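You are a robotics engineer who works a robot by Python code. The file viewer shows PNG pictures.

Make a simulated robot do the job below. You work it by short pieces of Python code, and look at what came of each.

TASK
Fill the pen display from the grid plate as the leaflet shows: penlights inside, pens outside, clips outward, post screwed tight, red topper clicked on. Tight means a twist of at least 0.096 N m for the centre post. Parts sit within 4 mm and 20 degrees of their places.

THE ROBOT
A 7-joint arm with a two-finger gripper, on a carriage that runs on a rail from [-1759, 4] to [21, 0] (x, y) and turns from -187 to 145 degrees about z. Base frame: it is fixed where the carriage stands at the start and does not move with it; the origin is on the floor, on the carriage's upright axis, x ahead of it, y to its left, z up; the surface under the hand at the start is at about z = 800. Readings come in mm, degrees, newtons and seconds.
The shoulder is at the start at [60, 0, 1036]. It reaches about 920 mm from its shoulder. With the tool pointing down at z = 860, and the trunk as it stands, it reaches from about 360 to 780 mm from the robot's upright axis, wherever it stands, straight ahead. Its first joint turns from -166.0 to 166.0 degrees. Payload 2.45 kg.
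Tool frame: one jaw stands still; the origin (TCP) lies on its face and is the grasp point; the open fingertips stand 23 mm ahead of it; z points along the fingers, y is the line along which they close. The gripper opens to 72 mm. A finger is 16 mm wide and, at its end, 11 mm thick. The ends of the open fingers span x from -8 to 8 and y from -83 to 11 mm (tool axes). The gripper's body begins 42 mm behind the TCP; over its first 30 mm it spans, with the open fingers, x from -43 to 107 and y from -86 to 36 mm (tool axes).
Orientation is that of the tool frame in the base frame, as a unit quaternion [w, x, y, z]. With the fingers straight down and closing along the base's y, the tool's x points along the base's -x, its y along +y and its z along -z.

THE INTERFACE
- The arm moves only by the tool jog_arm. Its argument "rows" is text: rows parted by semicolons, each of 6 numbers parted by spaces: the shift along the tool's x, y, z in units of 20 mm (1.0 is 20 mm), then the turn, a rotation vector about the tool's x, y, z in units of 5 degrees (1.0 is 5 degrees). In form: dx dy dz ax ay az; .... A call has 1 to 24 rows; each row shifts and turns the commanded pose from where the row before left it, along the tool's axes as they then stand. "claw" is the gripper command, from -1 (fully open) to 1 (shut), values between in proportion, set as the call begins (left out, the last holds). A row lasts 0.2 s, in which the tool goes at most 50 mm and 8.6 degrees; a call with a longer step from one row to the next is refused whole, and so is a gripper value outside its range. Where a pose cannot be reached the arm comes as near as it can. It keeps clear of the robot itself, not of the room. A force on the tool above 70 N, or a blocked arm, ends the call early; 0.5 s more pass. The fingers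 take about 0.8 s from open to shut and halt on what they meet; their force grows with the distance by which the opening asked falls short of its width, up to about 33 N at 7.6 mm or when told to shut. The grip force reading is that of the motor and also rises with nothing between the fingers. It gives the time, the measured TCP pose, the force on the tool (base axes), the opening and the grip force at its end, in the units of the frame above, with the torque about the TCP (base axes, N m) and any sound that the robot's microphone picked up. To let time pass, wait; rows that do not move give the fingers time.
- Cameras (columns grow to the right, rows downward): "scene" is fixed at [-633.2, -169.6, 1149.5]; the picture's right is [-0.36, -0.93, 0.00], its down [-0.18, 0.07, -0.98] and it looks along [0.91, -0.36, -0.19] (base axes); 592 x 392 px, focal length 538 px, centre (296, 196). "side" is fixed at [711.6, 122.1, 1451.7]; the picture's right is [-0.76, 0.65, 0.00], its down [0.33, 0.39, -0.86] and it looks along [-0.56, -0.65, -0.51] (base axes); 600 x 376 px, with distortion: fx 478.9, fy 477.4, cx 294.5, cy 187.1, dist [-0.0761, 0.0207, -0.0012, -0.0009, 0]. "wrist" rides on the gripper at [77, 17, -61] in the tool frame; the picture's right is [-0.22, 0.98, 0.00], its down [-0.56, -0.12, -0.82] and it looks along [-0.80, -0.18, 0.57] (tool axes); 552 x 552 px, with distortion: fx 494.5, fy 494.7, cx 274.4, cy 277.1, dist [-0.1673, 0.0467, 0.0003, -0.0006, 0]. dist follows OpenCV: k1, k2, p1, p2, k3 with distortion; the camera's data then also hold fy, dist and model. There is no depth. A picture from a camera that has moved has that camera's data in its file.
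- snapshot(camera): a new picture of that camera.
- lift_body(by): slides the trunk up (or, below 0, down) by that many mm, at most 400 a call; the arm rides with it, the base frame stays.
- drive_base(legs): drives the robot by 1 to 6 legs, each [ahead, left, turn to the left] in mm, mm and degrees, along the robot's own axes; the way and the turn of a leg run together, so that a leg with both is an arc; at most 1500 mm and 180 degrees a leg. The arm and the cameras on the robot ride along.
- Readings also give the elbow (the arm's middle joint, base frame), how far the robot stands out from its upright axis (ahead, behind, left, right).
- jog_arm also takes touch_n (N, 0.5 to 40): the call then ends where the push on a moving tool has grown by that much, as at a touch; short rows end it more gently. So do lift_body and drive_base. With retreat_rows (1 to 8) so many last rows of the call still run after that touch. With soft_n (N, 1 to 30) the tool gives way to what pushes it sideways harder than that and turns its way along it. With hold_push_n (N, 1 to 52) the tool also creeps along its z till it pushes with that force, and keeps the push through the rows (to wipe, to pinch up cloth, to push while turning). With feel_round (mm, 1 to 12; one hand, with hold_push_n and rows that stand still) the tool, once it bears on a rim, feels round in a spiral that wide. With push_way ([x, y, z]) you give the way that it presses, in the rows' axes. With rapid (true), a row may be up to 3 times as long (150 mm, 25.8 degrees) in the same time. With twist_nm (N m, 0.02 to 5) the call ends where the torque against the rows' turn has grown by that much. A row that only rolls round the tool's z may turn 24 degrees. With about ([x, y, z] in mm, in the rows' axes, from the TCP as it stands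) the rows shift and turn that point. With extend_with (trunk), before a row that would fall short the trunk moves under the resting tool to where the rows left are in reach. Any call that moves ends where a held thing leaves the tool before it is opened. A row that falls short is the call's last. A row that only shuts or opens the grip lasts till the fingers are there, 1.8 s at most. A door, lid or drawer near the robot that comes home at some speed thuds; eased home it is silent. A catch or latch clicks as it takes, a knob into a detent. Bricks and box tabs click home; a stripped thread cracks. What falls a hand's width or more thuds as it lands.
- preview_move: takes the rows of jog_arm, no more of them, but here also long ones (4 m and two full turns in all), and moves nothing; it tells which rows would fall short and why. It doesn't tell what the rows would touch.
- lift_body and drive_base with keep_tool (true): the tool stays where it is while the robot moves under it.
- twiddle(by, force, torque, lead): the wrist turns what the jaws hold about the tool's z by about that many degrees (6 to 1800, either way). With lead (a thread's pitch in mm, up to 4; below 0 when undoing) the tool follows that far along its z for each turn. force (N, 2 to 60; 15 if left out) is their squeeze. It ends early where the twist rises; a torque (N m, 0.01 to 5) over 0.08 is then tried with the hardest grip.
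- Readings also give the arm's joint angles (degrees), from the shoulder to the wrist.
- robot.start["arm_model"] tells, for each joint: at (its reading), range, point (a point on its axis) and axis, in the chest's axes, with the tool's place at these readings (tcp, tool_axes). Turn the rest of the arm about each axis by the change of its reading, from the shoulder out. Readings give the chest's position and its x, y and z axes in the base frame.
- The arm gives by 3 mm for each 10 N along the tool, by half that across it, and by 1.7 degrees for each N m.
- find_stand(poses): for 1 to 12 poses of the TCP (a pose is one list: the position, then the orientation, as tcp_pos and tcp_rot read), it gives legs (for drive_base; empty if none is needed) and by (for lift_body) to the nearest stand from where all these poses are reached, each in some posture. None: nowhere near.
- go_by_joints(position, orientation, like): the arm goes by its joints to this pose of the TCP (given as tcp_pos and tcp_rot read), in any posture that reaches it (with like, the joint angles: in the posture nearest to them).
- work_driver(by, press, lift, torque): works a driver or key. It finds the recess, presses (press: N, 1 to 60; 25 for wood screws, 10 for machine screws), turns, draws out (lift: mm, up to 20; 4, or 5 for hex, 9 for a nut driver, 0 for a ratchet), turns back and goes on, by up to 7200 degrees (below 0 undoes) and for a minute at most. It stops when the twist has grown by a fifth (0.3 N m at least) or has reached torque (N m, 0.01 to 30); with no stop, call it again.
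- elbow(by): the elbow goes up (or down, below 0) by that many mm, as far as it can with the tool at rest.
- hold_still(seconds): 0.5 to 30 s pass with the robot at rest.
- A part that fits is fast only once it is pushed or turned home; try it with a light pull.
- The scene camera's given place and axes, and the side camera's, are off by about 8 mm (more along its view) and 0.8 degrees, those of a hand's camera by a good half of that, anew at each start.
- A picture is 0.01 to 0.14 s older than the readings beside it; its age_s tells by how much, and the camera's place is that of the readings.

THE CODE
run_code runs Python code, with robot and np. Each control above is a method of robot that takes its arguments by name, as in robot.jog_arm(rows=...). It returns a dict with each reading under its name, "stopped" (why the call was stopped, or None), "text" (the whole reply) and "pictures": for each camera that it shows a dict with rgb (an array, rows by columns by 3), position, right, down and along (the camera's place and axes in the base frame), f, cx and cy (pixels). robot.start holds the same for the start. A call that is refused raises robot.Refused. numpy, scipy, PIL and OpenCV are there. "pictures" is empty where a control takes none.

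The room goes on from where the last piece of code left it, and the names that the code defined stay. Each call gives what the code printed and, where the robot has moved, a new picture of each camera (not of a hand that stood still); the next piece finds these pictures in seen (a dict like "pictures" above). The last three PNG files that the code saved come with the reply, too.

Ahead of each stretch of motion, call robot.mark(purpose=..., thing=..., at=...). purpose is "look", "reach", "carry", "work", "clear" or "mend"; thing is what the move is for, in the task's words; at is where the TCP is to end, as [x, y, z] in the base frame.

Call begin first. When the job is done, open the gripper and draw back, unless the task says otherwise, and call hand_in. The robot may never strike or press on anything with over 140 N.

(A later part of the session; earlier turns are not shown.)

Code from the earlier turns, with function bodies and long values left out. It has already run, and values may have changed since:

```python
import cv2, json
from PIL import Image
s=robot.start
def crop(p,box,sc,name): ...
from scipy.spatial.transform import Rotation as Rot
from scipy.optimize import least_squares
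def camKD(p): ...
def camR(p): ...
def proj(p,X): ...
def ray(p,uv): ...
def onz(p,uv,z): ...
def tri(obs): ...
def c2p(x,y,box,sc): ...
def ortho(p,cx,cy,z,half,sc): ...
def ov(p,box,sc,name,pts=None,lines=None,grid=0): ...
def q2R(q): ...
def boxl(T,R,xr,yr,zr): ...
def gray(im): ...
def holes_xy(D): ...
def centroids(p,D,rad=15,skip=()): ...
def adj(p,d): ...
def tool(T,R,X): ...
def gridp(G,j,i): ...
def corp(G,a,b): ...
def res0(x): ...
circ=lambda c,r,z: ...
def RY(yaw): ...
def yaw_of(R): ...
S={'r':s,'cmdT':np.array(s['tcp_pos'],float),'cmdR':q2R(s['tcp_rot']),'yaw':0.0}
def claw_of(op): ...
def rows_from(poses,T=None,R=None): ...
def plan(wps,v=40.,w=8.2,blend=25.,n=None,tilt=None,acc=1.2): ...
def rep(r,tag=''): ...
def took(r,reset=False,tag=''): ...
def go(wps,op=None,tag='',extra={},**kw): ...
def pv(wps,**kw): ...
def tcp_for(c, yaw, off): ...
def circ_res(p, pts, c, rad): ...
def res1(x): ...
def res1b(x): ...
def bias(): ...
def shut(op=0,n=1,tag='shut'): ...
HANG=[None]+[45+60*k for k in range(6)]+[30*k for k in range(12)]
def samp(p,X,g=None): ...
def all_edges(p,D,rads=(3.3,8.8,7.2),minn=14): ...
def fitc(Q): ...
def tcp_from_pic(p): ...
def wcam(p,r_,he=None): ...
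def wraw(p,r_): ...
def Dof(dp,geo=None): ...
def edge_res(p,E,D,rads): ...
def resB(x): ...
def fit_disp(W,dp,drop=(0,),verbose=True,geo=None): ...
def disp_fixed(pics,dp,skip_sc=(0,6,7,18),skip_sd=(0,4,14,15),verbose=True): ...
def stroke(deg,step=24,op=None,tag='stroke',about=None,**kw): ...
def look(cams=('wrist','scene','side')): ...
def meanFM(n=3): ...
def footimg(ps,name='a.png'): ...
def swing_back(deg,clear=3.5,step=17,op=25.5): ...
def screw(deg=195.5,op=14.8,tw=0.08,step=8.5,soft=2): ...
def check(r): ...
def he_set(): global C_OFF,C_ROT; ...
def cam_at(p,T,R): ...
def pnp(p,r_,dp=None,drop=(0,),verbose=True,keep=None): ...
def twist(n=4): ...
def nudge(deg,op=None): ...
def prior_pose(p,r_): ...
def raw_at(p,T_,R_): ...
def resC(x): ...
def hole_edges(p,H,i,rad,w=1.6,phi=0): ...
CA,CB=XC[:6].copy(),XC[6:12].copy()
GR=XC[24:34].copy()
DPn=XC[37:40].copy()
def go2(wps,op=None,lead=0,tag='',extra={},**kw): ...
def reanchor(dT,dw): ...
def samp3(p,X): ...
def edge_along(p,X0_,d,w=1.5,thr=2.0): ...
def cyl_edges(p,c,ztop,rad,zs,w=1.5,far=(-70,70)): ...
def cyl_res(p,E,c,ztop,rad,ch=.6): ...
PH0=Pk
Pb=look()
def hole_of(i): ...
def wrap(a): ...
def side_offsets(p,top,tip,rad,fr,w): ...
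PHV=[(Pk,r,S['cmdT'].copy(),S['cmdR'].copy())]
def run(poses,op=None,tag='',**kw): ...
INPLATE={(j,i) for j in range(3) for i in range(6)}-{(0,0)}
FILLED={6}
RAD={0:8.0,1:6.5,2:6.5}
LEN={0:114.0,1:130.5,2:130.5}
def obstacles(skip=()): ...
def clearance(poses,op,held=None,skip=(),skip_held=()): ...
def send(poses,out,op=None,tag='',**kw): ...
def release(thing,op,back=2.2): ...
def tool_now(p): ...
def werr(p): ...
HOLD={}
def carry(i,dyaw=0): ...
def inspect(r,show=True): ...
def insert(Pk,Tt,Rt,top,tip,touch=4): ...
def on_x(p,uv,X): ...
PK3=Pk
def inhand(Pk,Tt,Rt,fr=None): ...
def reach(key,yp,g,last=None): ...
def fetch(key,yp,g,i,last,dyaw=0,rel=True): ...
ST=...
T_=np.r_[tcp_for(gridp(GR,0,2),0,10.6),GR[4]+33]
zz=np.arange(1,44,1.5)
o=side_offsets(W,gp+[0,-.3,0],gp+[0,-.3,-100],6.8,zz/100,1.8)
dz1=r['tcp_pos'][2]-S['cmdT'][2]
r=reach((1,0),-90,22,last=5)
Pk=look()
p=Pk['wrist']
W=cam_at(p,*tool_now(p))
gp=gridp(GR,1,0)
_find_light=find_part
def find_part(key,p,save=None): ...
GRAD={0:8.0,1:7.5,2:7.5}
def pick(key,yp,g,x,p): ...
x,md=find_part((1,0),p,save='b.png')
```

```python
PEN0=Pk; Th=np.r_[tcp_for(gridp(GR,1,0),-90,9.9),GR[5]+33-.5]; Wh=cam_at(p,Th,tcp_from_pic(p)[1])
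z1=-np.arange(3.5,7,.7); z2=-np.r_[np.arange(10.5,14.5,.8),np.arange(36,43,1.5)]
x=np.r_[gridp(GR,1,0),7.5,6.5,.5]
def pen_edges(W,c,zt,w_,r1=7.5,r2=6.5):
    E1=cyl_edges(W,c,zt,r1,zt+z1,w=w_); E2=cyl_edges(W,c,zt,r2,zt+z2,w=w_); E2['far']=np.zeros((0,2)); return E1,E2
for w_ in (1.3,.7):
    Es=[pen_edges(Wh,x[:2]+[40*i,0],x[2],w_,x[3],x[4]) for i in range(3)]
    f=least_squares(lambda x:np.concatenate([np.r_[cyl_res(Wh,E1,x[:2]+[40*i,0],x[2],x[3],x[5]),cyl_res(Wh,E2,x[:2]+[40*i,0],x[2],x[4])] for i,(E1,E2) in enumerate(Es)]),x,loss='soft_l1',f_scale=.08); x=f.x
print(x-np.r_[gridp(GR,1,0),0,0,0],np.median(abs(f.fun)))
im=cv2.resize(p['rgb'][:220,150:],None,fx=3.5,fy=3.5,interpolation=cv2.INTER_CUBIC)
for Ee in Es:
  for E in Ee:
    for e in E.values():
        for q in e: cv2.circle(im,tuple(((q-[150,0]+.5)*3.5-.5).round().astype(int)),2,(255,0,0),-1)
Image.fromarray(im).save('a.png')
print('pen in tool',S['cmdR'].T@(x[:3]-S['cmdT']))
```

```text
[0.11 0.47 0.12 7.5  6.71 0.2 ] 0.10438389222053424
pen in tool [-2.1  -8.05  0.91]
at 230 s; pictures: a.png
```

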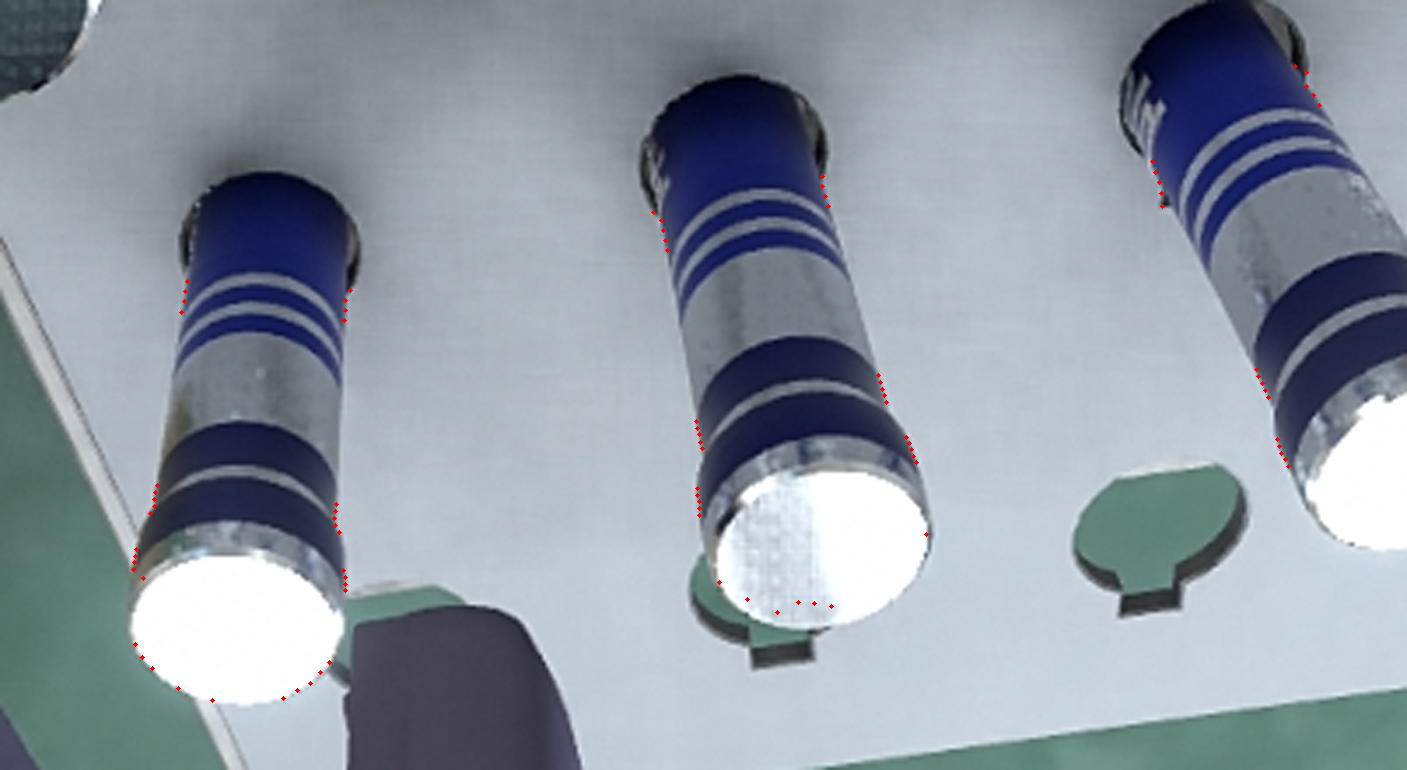

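```python
def find_part(key,p,save=None):
    T_,R_=tool_now(p); W=cam_at(p,T_,R_); gp=gridp(GR,*key); x=gp[:2].copy()
    z1=-np.arange(3.5,7,.7); z2=-np.arange(10.5,14.5,.8)
    for w_ in (2.0,1.3,.7):
        E1=cyl_edges(W,x,gp[2],7.5,gp[2]+z1,w=w_); E2=cyl_edges(W,x,gp[2],6.6,gp[2]+z2,w=min(w_,1.3)); E2['far']=np.zeros((0,2))
        f=least_squares(lambda x:np.r_[cyl_res(W,E1,x,gp[2],7.5,.3),cyl_res(W,E2,x,gp[2],6.6)],x,loss='soft_l1',f_scale=.08); x=f.x
    print('    part',key,'off',x-gp[:2],'med %.2f'%np.median(abs(f.fun)),len(E1['far']),'tilt',np.degrees(R_[:2,2]),'yaw %.2f'%yaw_of(R_))
    if save: ov(W,(130,20,330,220),4,save,lines=[circ(x,7.5,gp[2])])
    return x,np.median(abs(f.fun))
def carry(i,dyaw=0):
    key=HOLD['key']; j=key[0]; h=hole_of(i); c=S['cmdT']; y0=S['yaw']
    yw=HOLD['yp']+wrap(HANG[i]+DPn[2]+90)+dyaw; xy=h[:2]-RY(yw)[:2,:2]@[HOLD.get('x',0),HOLD['y']]; zt=HOLD['zt']; big=abs(yw-y0)>110
    zh=h[2]+zt+10; zout=GR[7]+zt+6
    for ztip in (966,980,995,1008,1020):
        zs=ztip+zt
        poses,out=plan([[c[0],c[1],zs,y0],[*xy,zs,yw],[*xy,zh,yw]],v=38,w=11.5 if big else 8.2,blend=[zs-zout,min(45,zs-zh-8)],tilt=HOLD['tilt'])
        if clearance(poses,14,held=(RAD[j],HOLD['y'],zt))>=8: break
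    else: raise RuntimeError('no clear path')
    robot.mark(purpose='carry',thing='pen',at=[*map(float,xy),952.5+23-HOLD['g']])
    r=send(poses,out,tag='carry',**({'rapid':True} if big else {})); assert not r['stopped']
    HOLD.update(i=i,yw=yw); return r
def inspect(r,show=True,verbose=True):
    Pk=look(); j=HOLD['key'][0]; h=hole_of(HOLD['i']); PHV.append((Pk,r,S['cmdT'].copy(),S['cmdR'].copy(),dict(HOLD)))
    rr_=dict(tcp_pos=(np.array(r['tcp_pos'])+S['cmdT'])/2)
    Tt,Rt=pnp(Pk['wrist'],rr_,drop=(0,HOLD['i'],*FILLED)); print('    pnp-cmd',Tt-S['cmdT'],werr(Pk['wrist']),'pic-cmd',tcp_from_pic(Pk['wrist'])[0]-S['cmdT'])
    W=cam_at(Pk['wrist'],Tt,Rt); Bc=adj(Pk['side'],CB); Ac=adj(Pk['scene'],CA); hx=HOLD.get('x',0)
    top=Tt+Rt@[hx,HOLD['y'],23-HOLD['g']]; tip=Tt+Rt@[hx,HOLD['y'],HOLD['zt']]
    print('    model tip - hole',tip-h)
    fr=np.arange(.3,.85,.05)
    if verbose:
      for nm,p,w_ in(('wrist',W,2.5),('side',Bc,3),('scene',Ac,3)):
        o=side_offsets(p,top,tip,RAD[j],fr,w_); print('   ',nm,o[:,0],'\n         ',o[:,1])
    if show:
        L=[circ(tip,1,tip[2]),circ(h,RAD[j]+.7,h[2]),circ(top,7.5,top[2]),circ(top+(tip-top)*.8,6.5,(top+(tip-top)*.8)[2])]
        a=ov(W,(170,0,310,320),3,'a.png',lines=L); ims=[a]
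        for p,hh in((Bc,80),(Ac,120)):
            u=proj(p,h)[0].round().astype(int); sc=960//hh; ims.append(ov(p,(u[0]-hh//5,u[1]+hh//8-hh,u[0]+hh//5,u[1]+hh//8),sc,'a.png',lines=L))
        Image.fromarray(np.hstack(ims)).save('a.png')
    return Pk,Tt,Rt
HOLD['x']=-2.3; HOLD['y']=-6.9
r=carry(7+9)
Pk,Tt,Rt=inspect(r)
```

```text
gaps [(('held', 'base'), 10.1), (('fix', (1, 1)), 10.8), (('held', 5), 14.3)]
carry[11] t 232.4 tcp [ 102.2 -558.4 1051.5] yaw -89.84 zax [-0.24 -0.08] F [-0.4, 0.0, 0.2] M [0.01, 0.01, 0.02] op 13.6 26.0 j [66.0, 37.0, -31.8, 84.7, -0.7, 75.5, -33.0] stop None
    {"joints allow a turn about the tool's z of": [290.0, -170.0]}
    reading-cmd [-1.12  2.38  2.23]
pnp: no holes
    pnp-cmd [-0.56  1.19  1.11] [-0.23 -0.   -0.26] pic-cmd [-0.49 -0.12  0.46]
    model tip - hole [-1.15  1.12 11.15]
    wrist [ 0.35  0.05  0.05 -0.15 -0.05 -0.05 -0.1  -0.2  -0.5  -0.85 -0.5 ] 
          [-0.05 -0.   -0.05 -0.15 -0.2  -0.3  -0.3  -0.4  -0.5   0.05 -0.25]
    side [-0.25 -0.2  -0.15 -0.15 -0.1  -0.15 -0.3  -1.45 -0.35  2.1   0.2 ] 
          [-0.3  -0.15 -0.25 -0.2  -0.2  -0.2  -0.2  -0.2  -0.15 -0.15 -2.45]
    scene [-0.25  0.2   0.15  0.05 -0.1  -0.15 -0.1  -0.    0.65  0.7   0.9 ] 
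          [ 1.7  -1.   -0.95 -0.75 -0.8  -0.7  -0.4  -0.45 -1.1  -1.5   1.6 ]
at 232 s; pictures: scene, wrist, side, a.png
```

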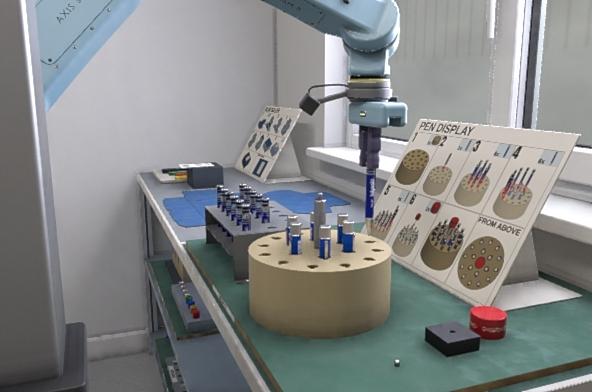

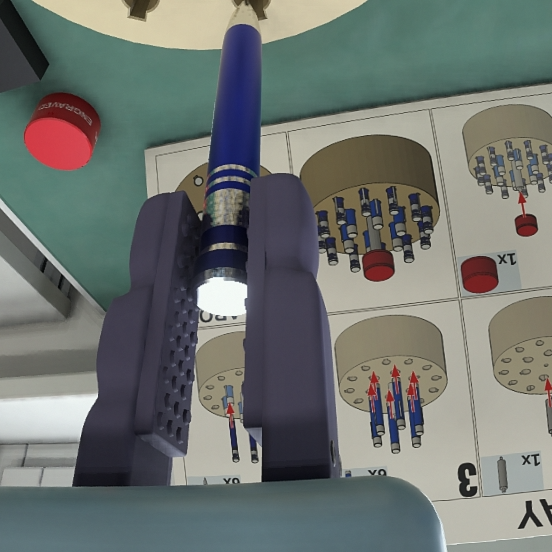

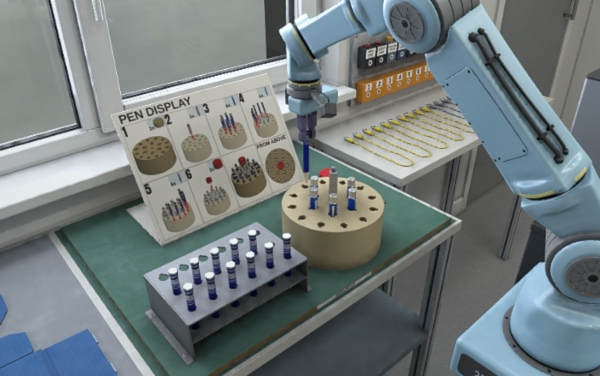

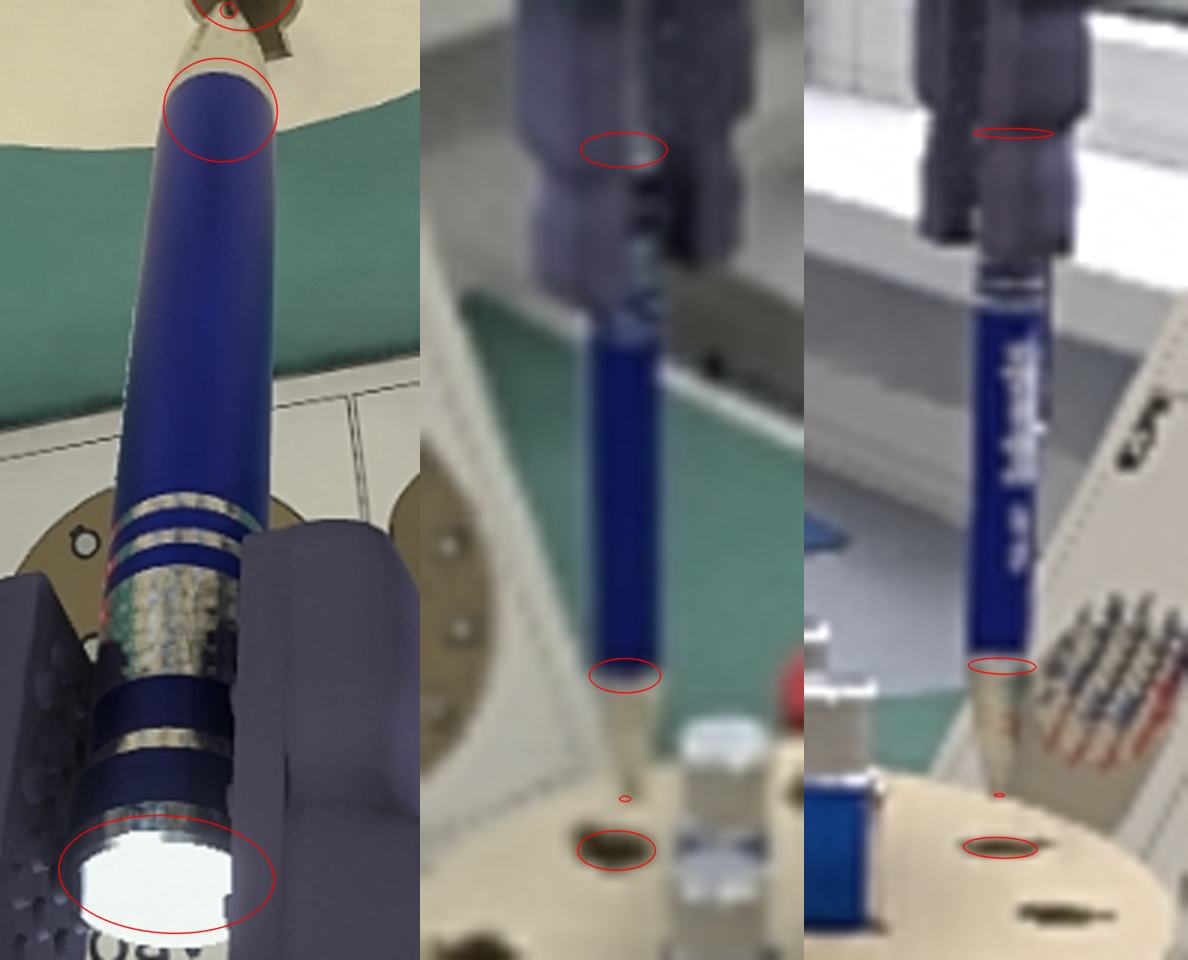

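```python
def inhand2(Pk,Tt,Rt,sT=.55):
    j=HOLD['key'][0]; hx=HOLD.get('x',0); top=Tt+Rt@[hx,HOLD['y'],23-HOLD['g']]; tip=Tt+Rt@[hx,HOLD['y'],HOLD['zt']]
    # unknowns: tool position error (base xy), top offset x (tool), tip offset xy (tool)
    M=list(np.diag([1/sT,1/sT,1/.8,1/1.0,1/.7])); y=[0]*5; used=[]
    for nm,p,w_,sg,tol,b0 in(('wrist',cam_at(Pk['wrist'],Tt,Rt),2.2,.12,.45,-.2),('side',adj(Pk['side'],CB),3,.4,.8,-.45),('scene',adj(Pk['scene'],CA),3,.35,.7,-.6)):
      for fr in (np.arange(.33,.5,.02),np.arange(.52,.7,.02)):
        o=side_offsets(p,top,tip,6.5,fr,w_); ok=abs(o.sum(1)-b0)<tol
        if ok.sum()<4: continue
        m=(o[ok,0]-o[ok,1])/2
        if m.std()>.25: continue
        v=(tip-p['position'])[:2]; v/=np.linalg.norm(v); nb=np.array([-v[1],v[0],0]); n=Rt.T@nb; f_=fr[ok].mean(); k=0 if nm=='wrist' else 1
        s_=sg*(1.4 if fr[0]<.5 else 1)
        M.append(np.r_[nb[:2]*k,n[0],n[:2]*f_]/s_); y.append(np.median(m)/s_); used.append((nm,round(float(f_),2),round(float(np.median(m)),2)))
    d=np.linalg.lstsq(np.array(M),np.array(y),rcond=None)[0]; print('    tool err',d[:2],'top x %.2f'%d[2],'tip',d[3:],used)
    e=np.r_[d[:2],0]
    return Pk,Tt+e,Rt,top+e+Rt@[d[2],0,0],tip+e+Rt@[d[2]+d[3],d[4],0]
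SEAT=[953.0]
def insert(Pk,Tt,Rt,top,tip,touch=4,below=3):
    h=hole_of(HOLD['i']); ax=(tip-top)/np.linalg.norm(tip-top)
    w=np.cross(ax,[0,0,-1.]); ey=wrap(HOLD['yw']-yaw_of(Rt)-(HOLD['yp']-yaw_of(HOLD['Rp'])))
    dR=Rot.from_rotvec(w+[0,0,np.radians(ey)]).as_matrix(); tip2=Tt+dR@(tip-Tt); sh=h[:2]-tip2[:2]
    print('    tip-hole',tip-h,'turn',np.degrees(w[:2]),'%.2f'%ey,'shift',sh); assert np.linalg.norm(sh)<3.5 and np.degrees(np.linalg.norm(w))<2
    Rn=dR@S['cmdR']; c=S['cmdT'][:2]+sh; z0=h[2]+HOLD['zt']; zs_=SEAT[0]+23-HOLD['g']
    zs=[z0+4]+list(np.linspace(z0+4,zs_+4,8)[1:])+list(np.arange(zs_+2,zs_-below-.1,-2))
    r=run([(np.array([c[0],c[1],z]),Rn) for z in zs],touch_n=touch,tag='insert'); S['yaw']+=ey
    z=r['tcp_pos'][2]; ok=bool(r['stopped']) and abs(z-zs_)<3.2
    if r['stopped']: S['cmdT'][2]=z
    print('    seat error %.1f'%(z-zs_),'OK' if ok else 'NOT SEATED')
    if ok: FILLED.add(HOLD['i'])
    return r,ok
HOLD['g']=22.5; HOLD['zt']=23-22.5+132
ST=inhand2(Pk,Tt,Rt)
r,ok=insert(*ST,below=6)
Pi=look(); ov(Pi['wrist'],(130,60,330,340),3.5,'a.png'); ov(Pi['scene'],(320,180,410,270),10,'b.png')
```

```text
tool err [0.1  0.11] top x 0.11 tip [-0.03  0.2 ] [('wrist', 0.41, 0.05), ('wrist', 0.59, 0.09), ('side', 0.41, 0.02), ('side', 0.57, 0.02), ('scene', 0.41, 0.49), ('scene', 0.6, 0.24)]
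    tip-hole [-0.85  1.31 10.15] turn [ 0.06 -0.16] 0.31 shift [ 0.46 -1.4 ]
insert t 237.6 tcp [ 103.  -561.1  951.2] yaw -89.35 zax [-0.32 -0.16] F [-0.2, -0.1, -0.3] M [-0.01, 0.02, 0.0] op 13.6 25.9 j [67.5, 43.9, -28.7, 90.5, 8.4, 60.7, -31.9] stop stopped in row 13: the force on the tool changed by as much as was asked; the commanded pose now lies on the row's line, as far along as the tool got
    {"joints allow a turn about the tool's z of": [290.0, -190.0], 'stopped in row 13': "the force on the tool changed by as much as was asked; the commanded pose now lies on the row's line, as far along as the tool got"}
    seat error -2.3 OK
at 238 s; pictures: scene, wrist, side, a.png, b.png
```

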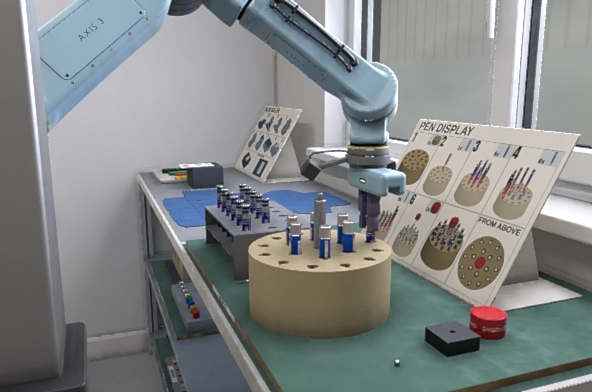

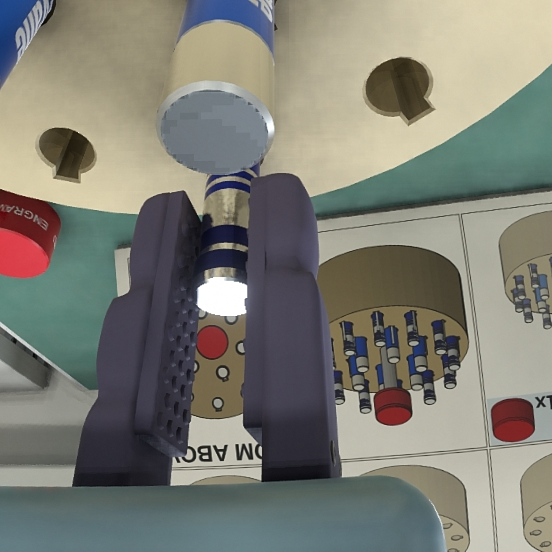

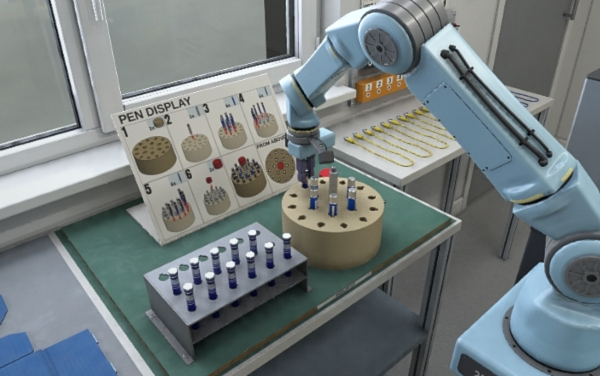

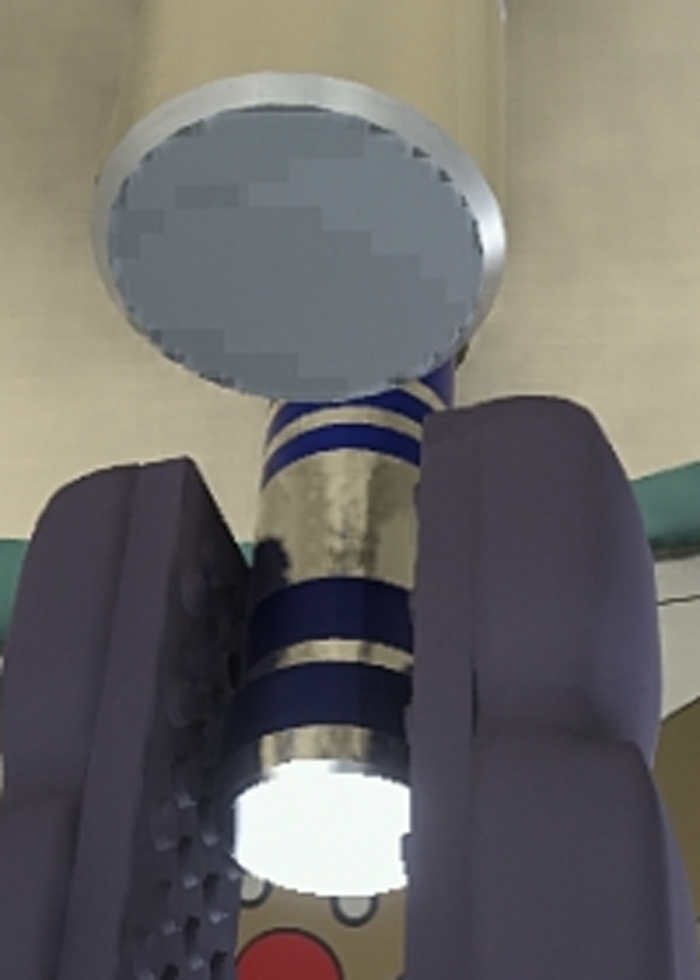

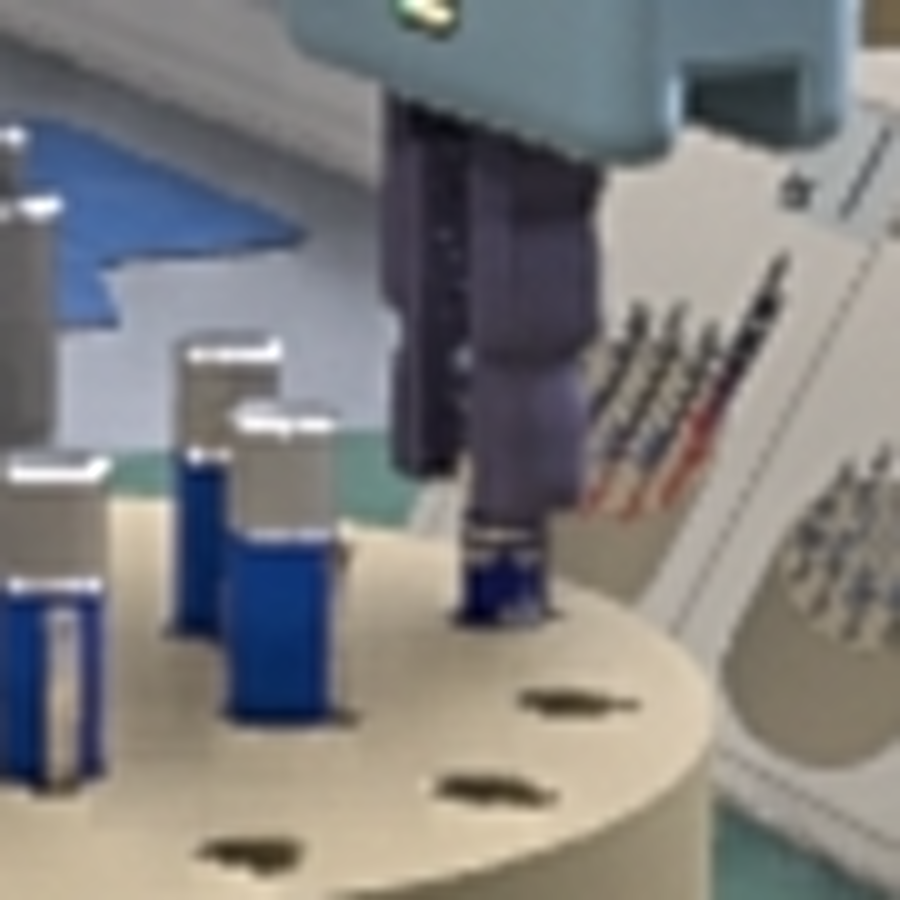

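```python
SEAT[0]=951.2; GR[5]=943.6; LEN[1]=LEN[2]=132.
def pick(key,yp,g,x,p):
    j=key[0]; gp=gridp(GR,*key); e=werr(p); zg=gp[2]+23-g
    a1=tcp_for(x,yp,GRAD[j]+2.3); a2=tcp_for(x,yp,GRAD[j]-.3); ywc=yp-e[2]; c=S['cmdT']
    poses,out=plan([[*a1,c[2]-8,ywc],[*a1,zg+3,ywc],[*a2,zg,ywc]],v=14,blend=[4,3],tilt=[-e[0],-e[1],0])
    r=send(poses,out,tag='down'); assert not r['stopped']
    pa=robot.snapshot(camera='wrist')['pictures']['wrist']
    r=shut(8.5)
    pb=robot.snapshot(camera='wrist')['pictures']['wrist']; Rp=tcp_from_pic(pb)[1]
    print('    tilt at grip',np.degrees(Rp[:2,2]),'yaw %.2f'%yaw_of(Rp),'F',r['mean force'])
    assert 12.5<r['opening']<14.8, r['opening']
    HOLD.clear(); HOLD.update(key=key,yp=yp,g=g,Rp=Rp,pa=pa,pb=pb,zt=23-g+LEN[j],y=-6.85,tilt=[-e[0],-e[1],0],op=r['opening']); INPLATE.discard(key)
def fetch(key,yp,g,i,last,dyaw=0,rel=True,verbose=False):
    d=[]
    if rel: r=release('pen',23); d.append(r['tcp_pos'][2]-S['cmdT'][2])
    r=reach(key,yp,g,last=last)
    p=robot.snapshot(camera='wrist')['pictures']['wrist']; d+=[r['tcp_pos'][2]-S['cmdT'][2],tcp_from_pic(p)[0][2]-S['cmdT'][2]]
    reanchor([0,0,.7*np.mean(d)],[0,0,0])
    x,md=find_part(key,p,save='b.png')
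    assert md<.2 and np.linalg.norm(x-gridp(GR,*key)[:2])<2.6
    pick(key,yp,g,x,p); r=carry(i,dyaw)
    return inhand2(*inspect(r,verbose=verbose))
def rep(r,tag=''):
    T=np.array(r['tcp_pos']);R=q2R(r['tcp_rot'])
    print(tag,'t',r['time_s'],T,'yaw %.1f'%yaw_of(R),'F',r['force'],'op',r['opening'],r['grip_force'],'j7',r['joint angles'][6],'stop',(r['stopped'] or '')[:60],{k:v for k,v in r.items() if k not in s and k!='text' and not k.startswith(('joints allow','stopped in'))})
ST=fetch((1,1),-90,22,17,last=16,verbose=True)
```

```text
release t 238.5 [ 106.2 -561.8  952.3] yaw -89.4 F [0.2, 0.7, 0.8] op 22.7 0.1 j7 -31.7 stop  {}
    gaps [(('cam', 'nub'), 8.4), (('fix', (1, 2)), 13.5), (('cam', 'post'), 19.1)]
reach[10] t 240.9 [ 325.3 -459.3  978.1] yaw -89.8 F [0.1, -1.2, 0.1] op 22.7 0.1 j7 -5.8 stop  {}
    reading-cmd [-0.3   1.71  1.5 ]
    part (1, 1) off [ 0.32 -1.29] med 0.05 15 tilt [ 0.15 -0.46] yaw -89.97
down[4] t 242.1 [ 321.9 -462.2  946.8] yaw -89.8 F [0.7, 0.6, 0.5] op 22.7 0.0 j7 -6.4 stop  {}
    reading-cmd [-1.32  0.11  2.2 ]
shut t 243.2 [ 323.7 -461.8  945.1] yaw -89.8 F [-0.5, 0.9, 0.2] op 14.0 19.9 j7 -6.3 stop  {'mean force': [-0.19, -0.25, 0.03]}
    tilt at grip [-0.17  0.39] yaw -89.97 F [-0.19, -0.25, 0.03]
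    gaps [(('held', 'base'), 10.5), (('fix', (1, 2)), 11.5), (('held', (1, 2)), 22.8)]
carry[11] t 245.9 [ 144.5 -546.9 1050.9] yaw -59.5 F [-0.2, 0.1, -0.3] op 14.0 19.8 j7 -54.3 stop  {}
    reading-cmd [-0.64  0.96  0.13]
pnp: no holes
    pnp-cmd [-0.32  0.48  0.06] [-0.38 -0.02 -0.04] pic-cmd [ 0.13  1.45 -1.13]
    model tip - hole [-0.63  0.67 10.07]
    wrist [-0.3  -0.9  -0.35 -0.25 -0.2  -0.15 -0.15 -0.25 -0.5  -0.8  -0.2 ] 
          [ 0.8   0.75  0.35  0.4   0.5   0.25 -0.   -0.2   1.4   0.2  -0.05]
    side [-2.4  -2.5  -2.2  -2.25 -2.2  -2.1  -2.05 -2.1  -2.75 -2.8  -2.4 ] 
          [1.8  1.7  1.65 1.45 1.5  1.45 1.4  1.35 1.3  1.25 1.1 ]
    scene [ 2.05  2.05  1.9   1.8   1.8   1.75  1.75  1.7   2.4   2.3  -2.1 ] 
          [-2.55 -2.   -2.15 -2.1  -2.   -2.15  2.8  -2.85 -3.   -3.   -2.85]
    tool err [0.   0.66] top x 1.19 tip [0.53 0.6 ] [('wrist', 0.42, -0.37), ('wrist', 0.59, -0.11), ('side', 0.41, -1.94), ('side', 0.6, -1.75), ('scene', 0.42, 1.99)]
at 246 s; pictures: scene, wrist, side, b.png, a.png
```

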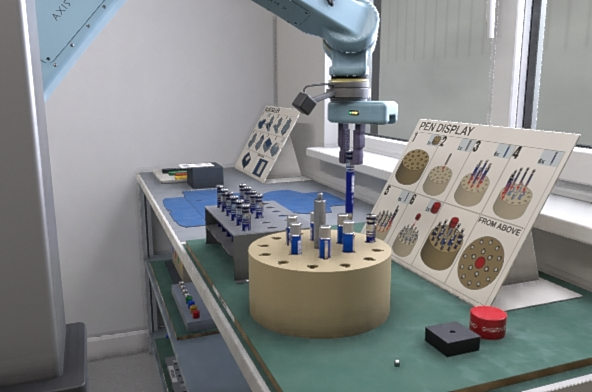

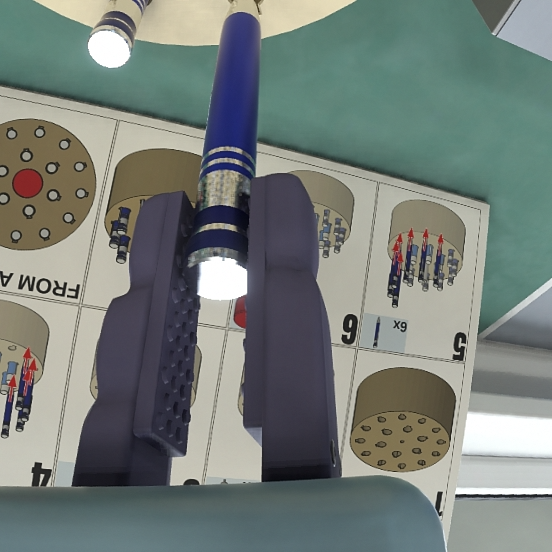

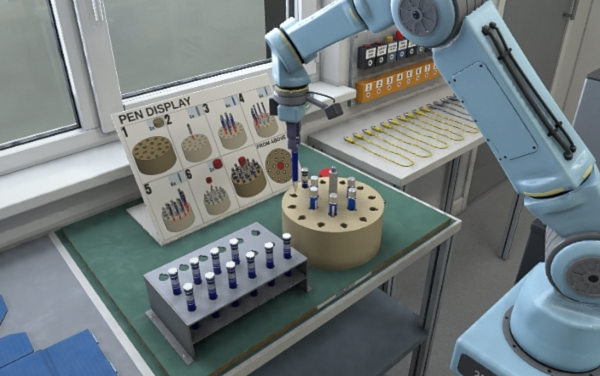

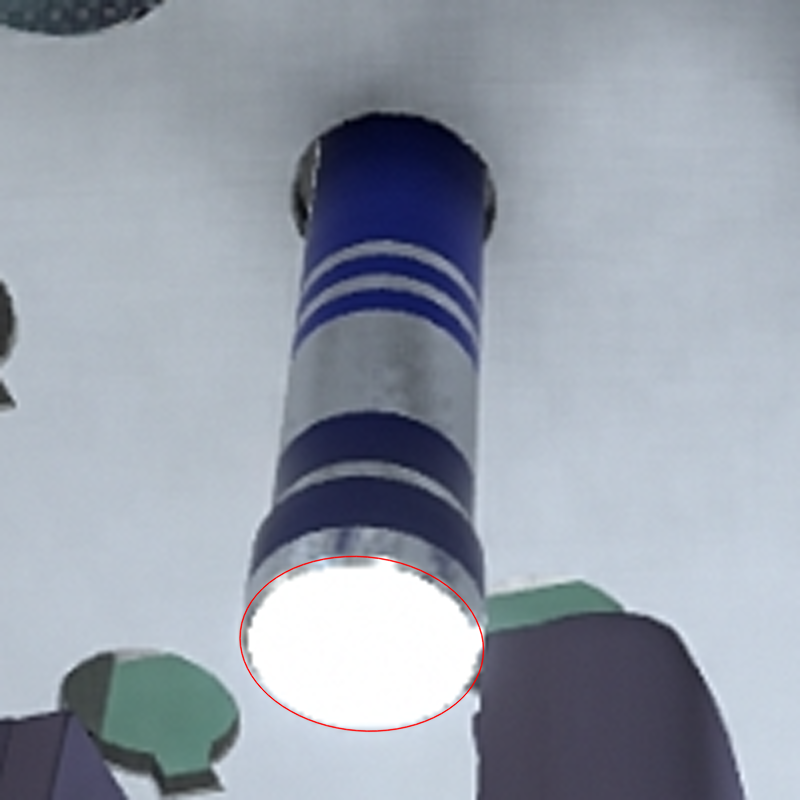

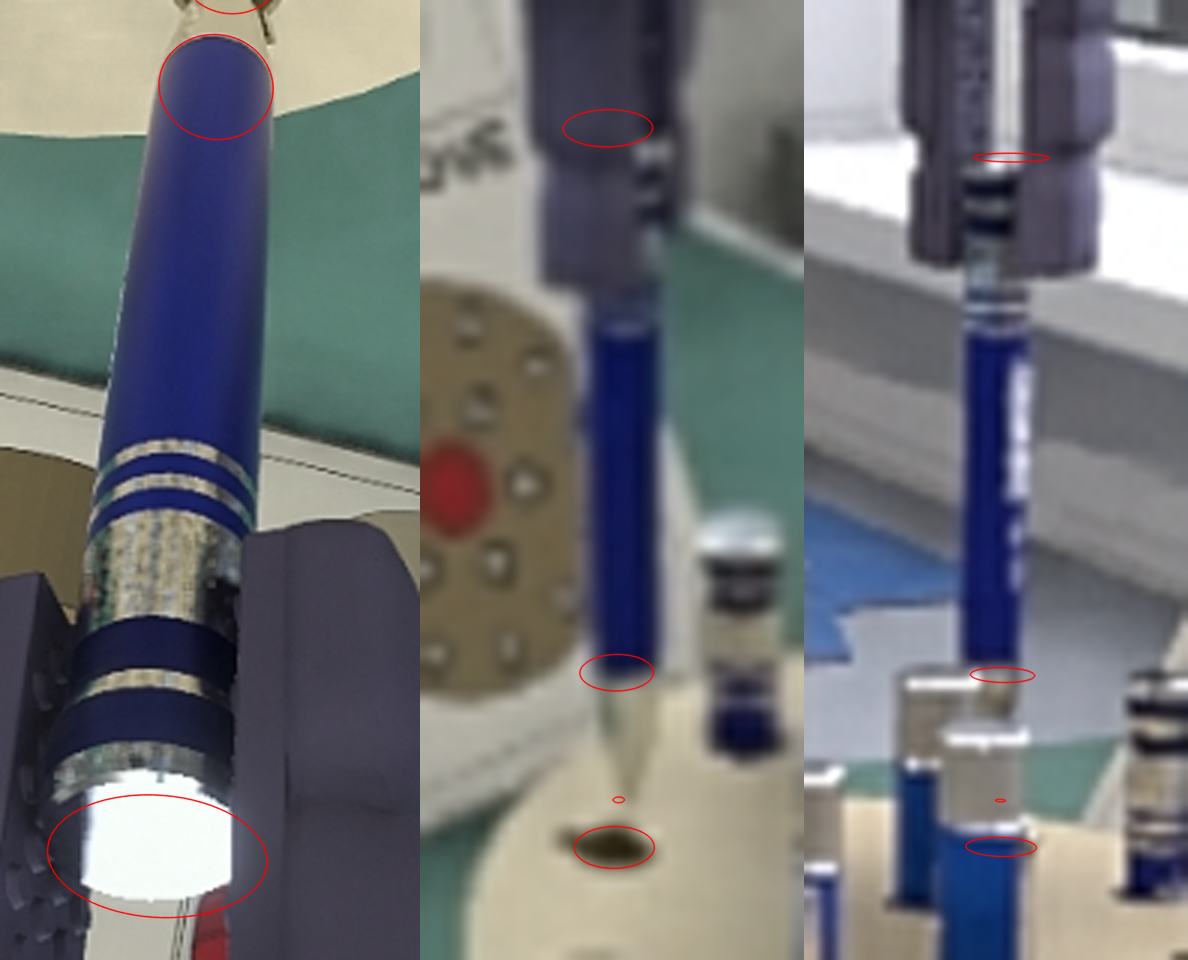

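```python
def inhand2(Pk,Tt,Rt,sT=.7):
    j=HOLD['key'][0]; hx=HOLD.get('x',0); top0=Tt+Rt@[hx,HOLD['y'],23-HOLD['g']]; tip0=Tt+Rt@[hx,HOLD['y'],HOLD['zt']]
    d=np.zeros(5)
    for it in range(2):
        e=np.r_[d[:2],0]; top=top0+e+Rt@[d[2],0,0]; tip=tip0+e+Rt@[d[2]+d[3],d[4],0]
        pr=np.array([1/sT,1/sT,1/1.2,1/.9,1/.6]); M=list(np.diag(pr)); y=list(-d*pr); used=[]
        for nm,p,w_,sg,tol,b0 in(('wrist',cam_at(Pk['wrist'],Tt+e,Rt),2.0,.14,.5,-.1),('side',adj(Pk['side'],CB),3,.35,.8,-.5),('scene',adj(Pk['scene'],CA),3,.35,.7,-.5)):
          for fr in (np.arange(.33,.5,.02),np.arange(.52,.7,.02)):
            o=side_offsets(p,top,tip,6.5,fr,w_); ok=abs(o.sum(1)-b0)<tol
            if ok.sum()<4: continue
            m=(o[ok,0]-o[ok,1])/2
            if m.std()>.25: continue
            v=(tip-p['position'])[:2]; v/=np.linalg.norm(v); nb=np.array([-v[1],v[0],0]); n=Rt.T@nb; f_=fr[ok].mean(); k=0 if nm=='wrist' else 1
            s_=sg*(1.4 if fr[0]<.5 else 1)
            M.append(np.r_[nb[:2]*k,n[0],n[:2]*f_]/s_); y.append(np.median(m)/s_); used.append((nm,round(float(f_),2),round(float(np.median(m)),2)))
        d=d+np.linalg.lstsq(np.array(M),np.array(y),rcond=None)[0]
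    print('    tool err',d[:2],'top x %.2f'%d[2],'tip',d[3:],'resid',used)
    e=np.r_[d[:2],0]; top=top0+e+Rt@[d[2],0,0]; tip=tip0+e+Rt@[d[2]+d[3],d[4],0]; h=hole_of(HOLD['i'])
    print('    top-hole',top[:2]-h[:2],'tip-hole',tip-h)
    L=[circ(tip,1,tip[2]),circ(h,7.2,h[2]),circ(top,7.5,top[2]),circ(top+(tip-top)*.8,6.2,(top+(tip-top)*.8)[2])]
    ims=[ov(cam_at(Pk['wrist'],Tt+e,Rt),(170,0,310,320),3,'a.png',lines=L)]
    for p,hh in((adj(Pk['side'],CB),80),(adj(Pk['scene'],CA),120)):
        u=proj(p,h)[0].round().astype(int); ims.append(ov(p,(u[0]-hh//5,u[1]+hh//8-hh,u[0]+hh//5,u[1]+hh//8),960//hh,'a.png',lines=L))
    Image.fromarray(np.hstack(ims)).save('a.png')
    return Pk,Tt+e,Rt,top,tip
def pick(key,yp,g,x,p):
    j=key[0]; gp=gridp(GR,*key); e=.25*werr(p)+.75*np.array([-.14,-.14,0]); zg=gp[2]+23-g
    a1=tcp_for(x,yp,GRAD[j]+2.3); a2=tcp_for(x,yp,GRAD[j]-.3); ywc=yp-e[2]; c=S['cmdT']
    poses,out=plan([[*a1,c[2]-8,ywc],[*a1,zg+3,ywc],[*a2,zg,ywc]],v=14,blend=[4,3],tilt=[-e[0],-e[1],0])
    r=send(poses,out,tag='down'); assert not r['stopped']
    pa=robot.snapshot(camera='wrist')['pictures']['wrist']
    r=shut(8.5)
    pb=robot.snapshot(camera='wrist')['pictures']['wrist']; Rp=tcp_from_pic(pb)[1]
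    print('    tilt at grip',np.degrees(Rp[:2,2]),'yaw %.2f'%yaw_of(Rp),'F',r['mean force'])
    assert 12.5<r['opening']<14.8, r['opening']
    HOLD.clear(); HOLD.update(key=key,yp=yp,g=g,Rp=Rp,pa=pa,pb=pb,zt=23-g+LEN[j],y=-6.9,tilt=[-e[0],-e[1],0],op=r['opening']); INPLATE.discard(key)
def fetch(key,yp,g,i,last,dyaw=0,rel=True,verbose=False):
    d=[]
    if rel: r=release('pen',23); d.append(r['tcp_pos'][2]-S['cmdT'][2])
    r=reach(key,yp,g,last=last)
    p=robot.snapshot(camera='wrist')['pictures']['wrist']; d+=[r['tcp_pos'][2]-S['cmdT'][2],tcp_from_pic(p)[0][2]-S['cmdT'][2]]
    reanchor([0,0,.7*np.mean(d)],[0,0,0])
    x,md=find_part(key,p,save='b.png'); gp=gridp(GR,*key)[:2]
    assert md<.2 and np.linalg.norm(x-gp)<2.6
    tx=RY(yp)[:2,0]; x=x-.6*tx*((x-gp)@tx)      # along the view the picture is weak: lean on the grid
    pick(key,yp,g,x,p); r=carry(i,dyaw)
    return inhand2(*inspect(r,show=False,verbose=verbose))
GR[5]=943.2
Pk=ST[0]; Tt=(np.array(PHV[-1][1]['tcp_pos'])+S['cmdT'])/2; Rt=ST[2]
ST=inhand2(Pk,Tt,Rt)
r,ok=insert(*ST)
if ok: ST=fetch((1,2),-90,22,18,last=17)
```

```text
tool err [0.04 0.84] top x 1.36 tip [0.13 0.54] resid [('wrist', 0.41, -0.1), ('wrist', 0.57, 0.07), ('side', 0.41, -0.17), ('side', 0.59, 0.0), ('scene', 0.39, 0.3)]
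    top-hole [-0.98  2.5 ] tip-hole [-0.88  3.06 10.08]
    tip-hole [-0.88  3.06 10.08] turn [-0.24  0.04] 0.07 shift [ 0.97 -2.49]
insert t 251.1 [ 146.9 -550.   952.6] yaw -59.5 F [0.2, -0.2, -0.1] op 14.0 20.3 j7 -52.2 stop stopped in row 11: the force on the tool changed by as much  {}
    seat error 0.4 OK
release t 252.2 [ 148.1 -548.5  953.1] yaw -59.5 F [-0.2, 0.2, -0.3] op 22.7 0.0 j7 -52.0 stop  {}
    gaps [(('mov', 16), 8.5), (('cam', 'nub'), 10.1), (('fix', (1, 3)), 13.5)]
reach[9] t 254.5 [ 364.8 -459.4  975.1] yaw -90.0 F [0.2, 0.7, 0.1] op 22.7 0.0 j7 -3.1 stop  {}
    reading-cmd [-0.77  1.61 -1.1 ]
    part (1, 2) off [-0.99 -1.51] med 0.06 15 tilt [ 0.31 -0.12] yaw -90.12
down[4] t 255.6 [ 361.6 -460.8  945. ] yaw -89.8 F [0.6, 0.7, -0.1] op 22.7 0.1 j7 -3.6 stop  {}
    reading-cmd [-0.28  0.82  0.8 ]
shut t 256.6 [ 361.9 -460.9  945. ] yaw -89.7 F [-0.5, 0.5, -0.5] op 14.1 19.6 j7 -3.4 stop  {'mean force': [-0.12, -0.02, 0.2]}
    tilt at grip [-0.16  0.18] yaw -89.95 F [-0.12, -0.02, 0.2]
    gaps [(('held', 'base'), 10.1), (('fix', (1, 3)), 12.8), (('held', (1, 3)), 24.2)]
carry[13] t 259.6 [ 174.4 -512.1 1048. ] yaw -29.5 F [0.6, -0.5, -0.3] op 14.1 19.8 j7 -76.1 stop  {}
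    reading-cmd [ 0.6   1.62 -2.77]
pnp: no holes
    pnp-cmd [ 0.3   0.81 -1.39] [-0.29 -0.23  0.06] pic-cmd [ 1.64  1.27 -2.18]
    model tip - hole [0.41 0.44 8.63]
    tool err [-0.45  0.37] top x 0.85 tip [-0.06  0.67] resid [('wrist', 0.41, -0.17), ('wrist', 0.59, 0.14), ('side', 0.41, -0.17), ('side', 0.59, -0.05)]
    top-hole [-0.87  1.59] tip-hole [-0.38  1.79  8.63]
at 260 s; pictures: scene, wrist, side, b.png, a.png
```

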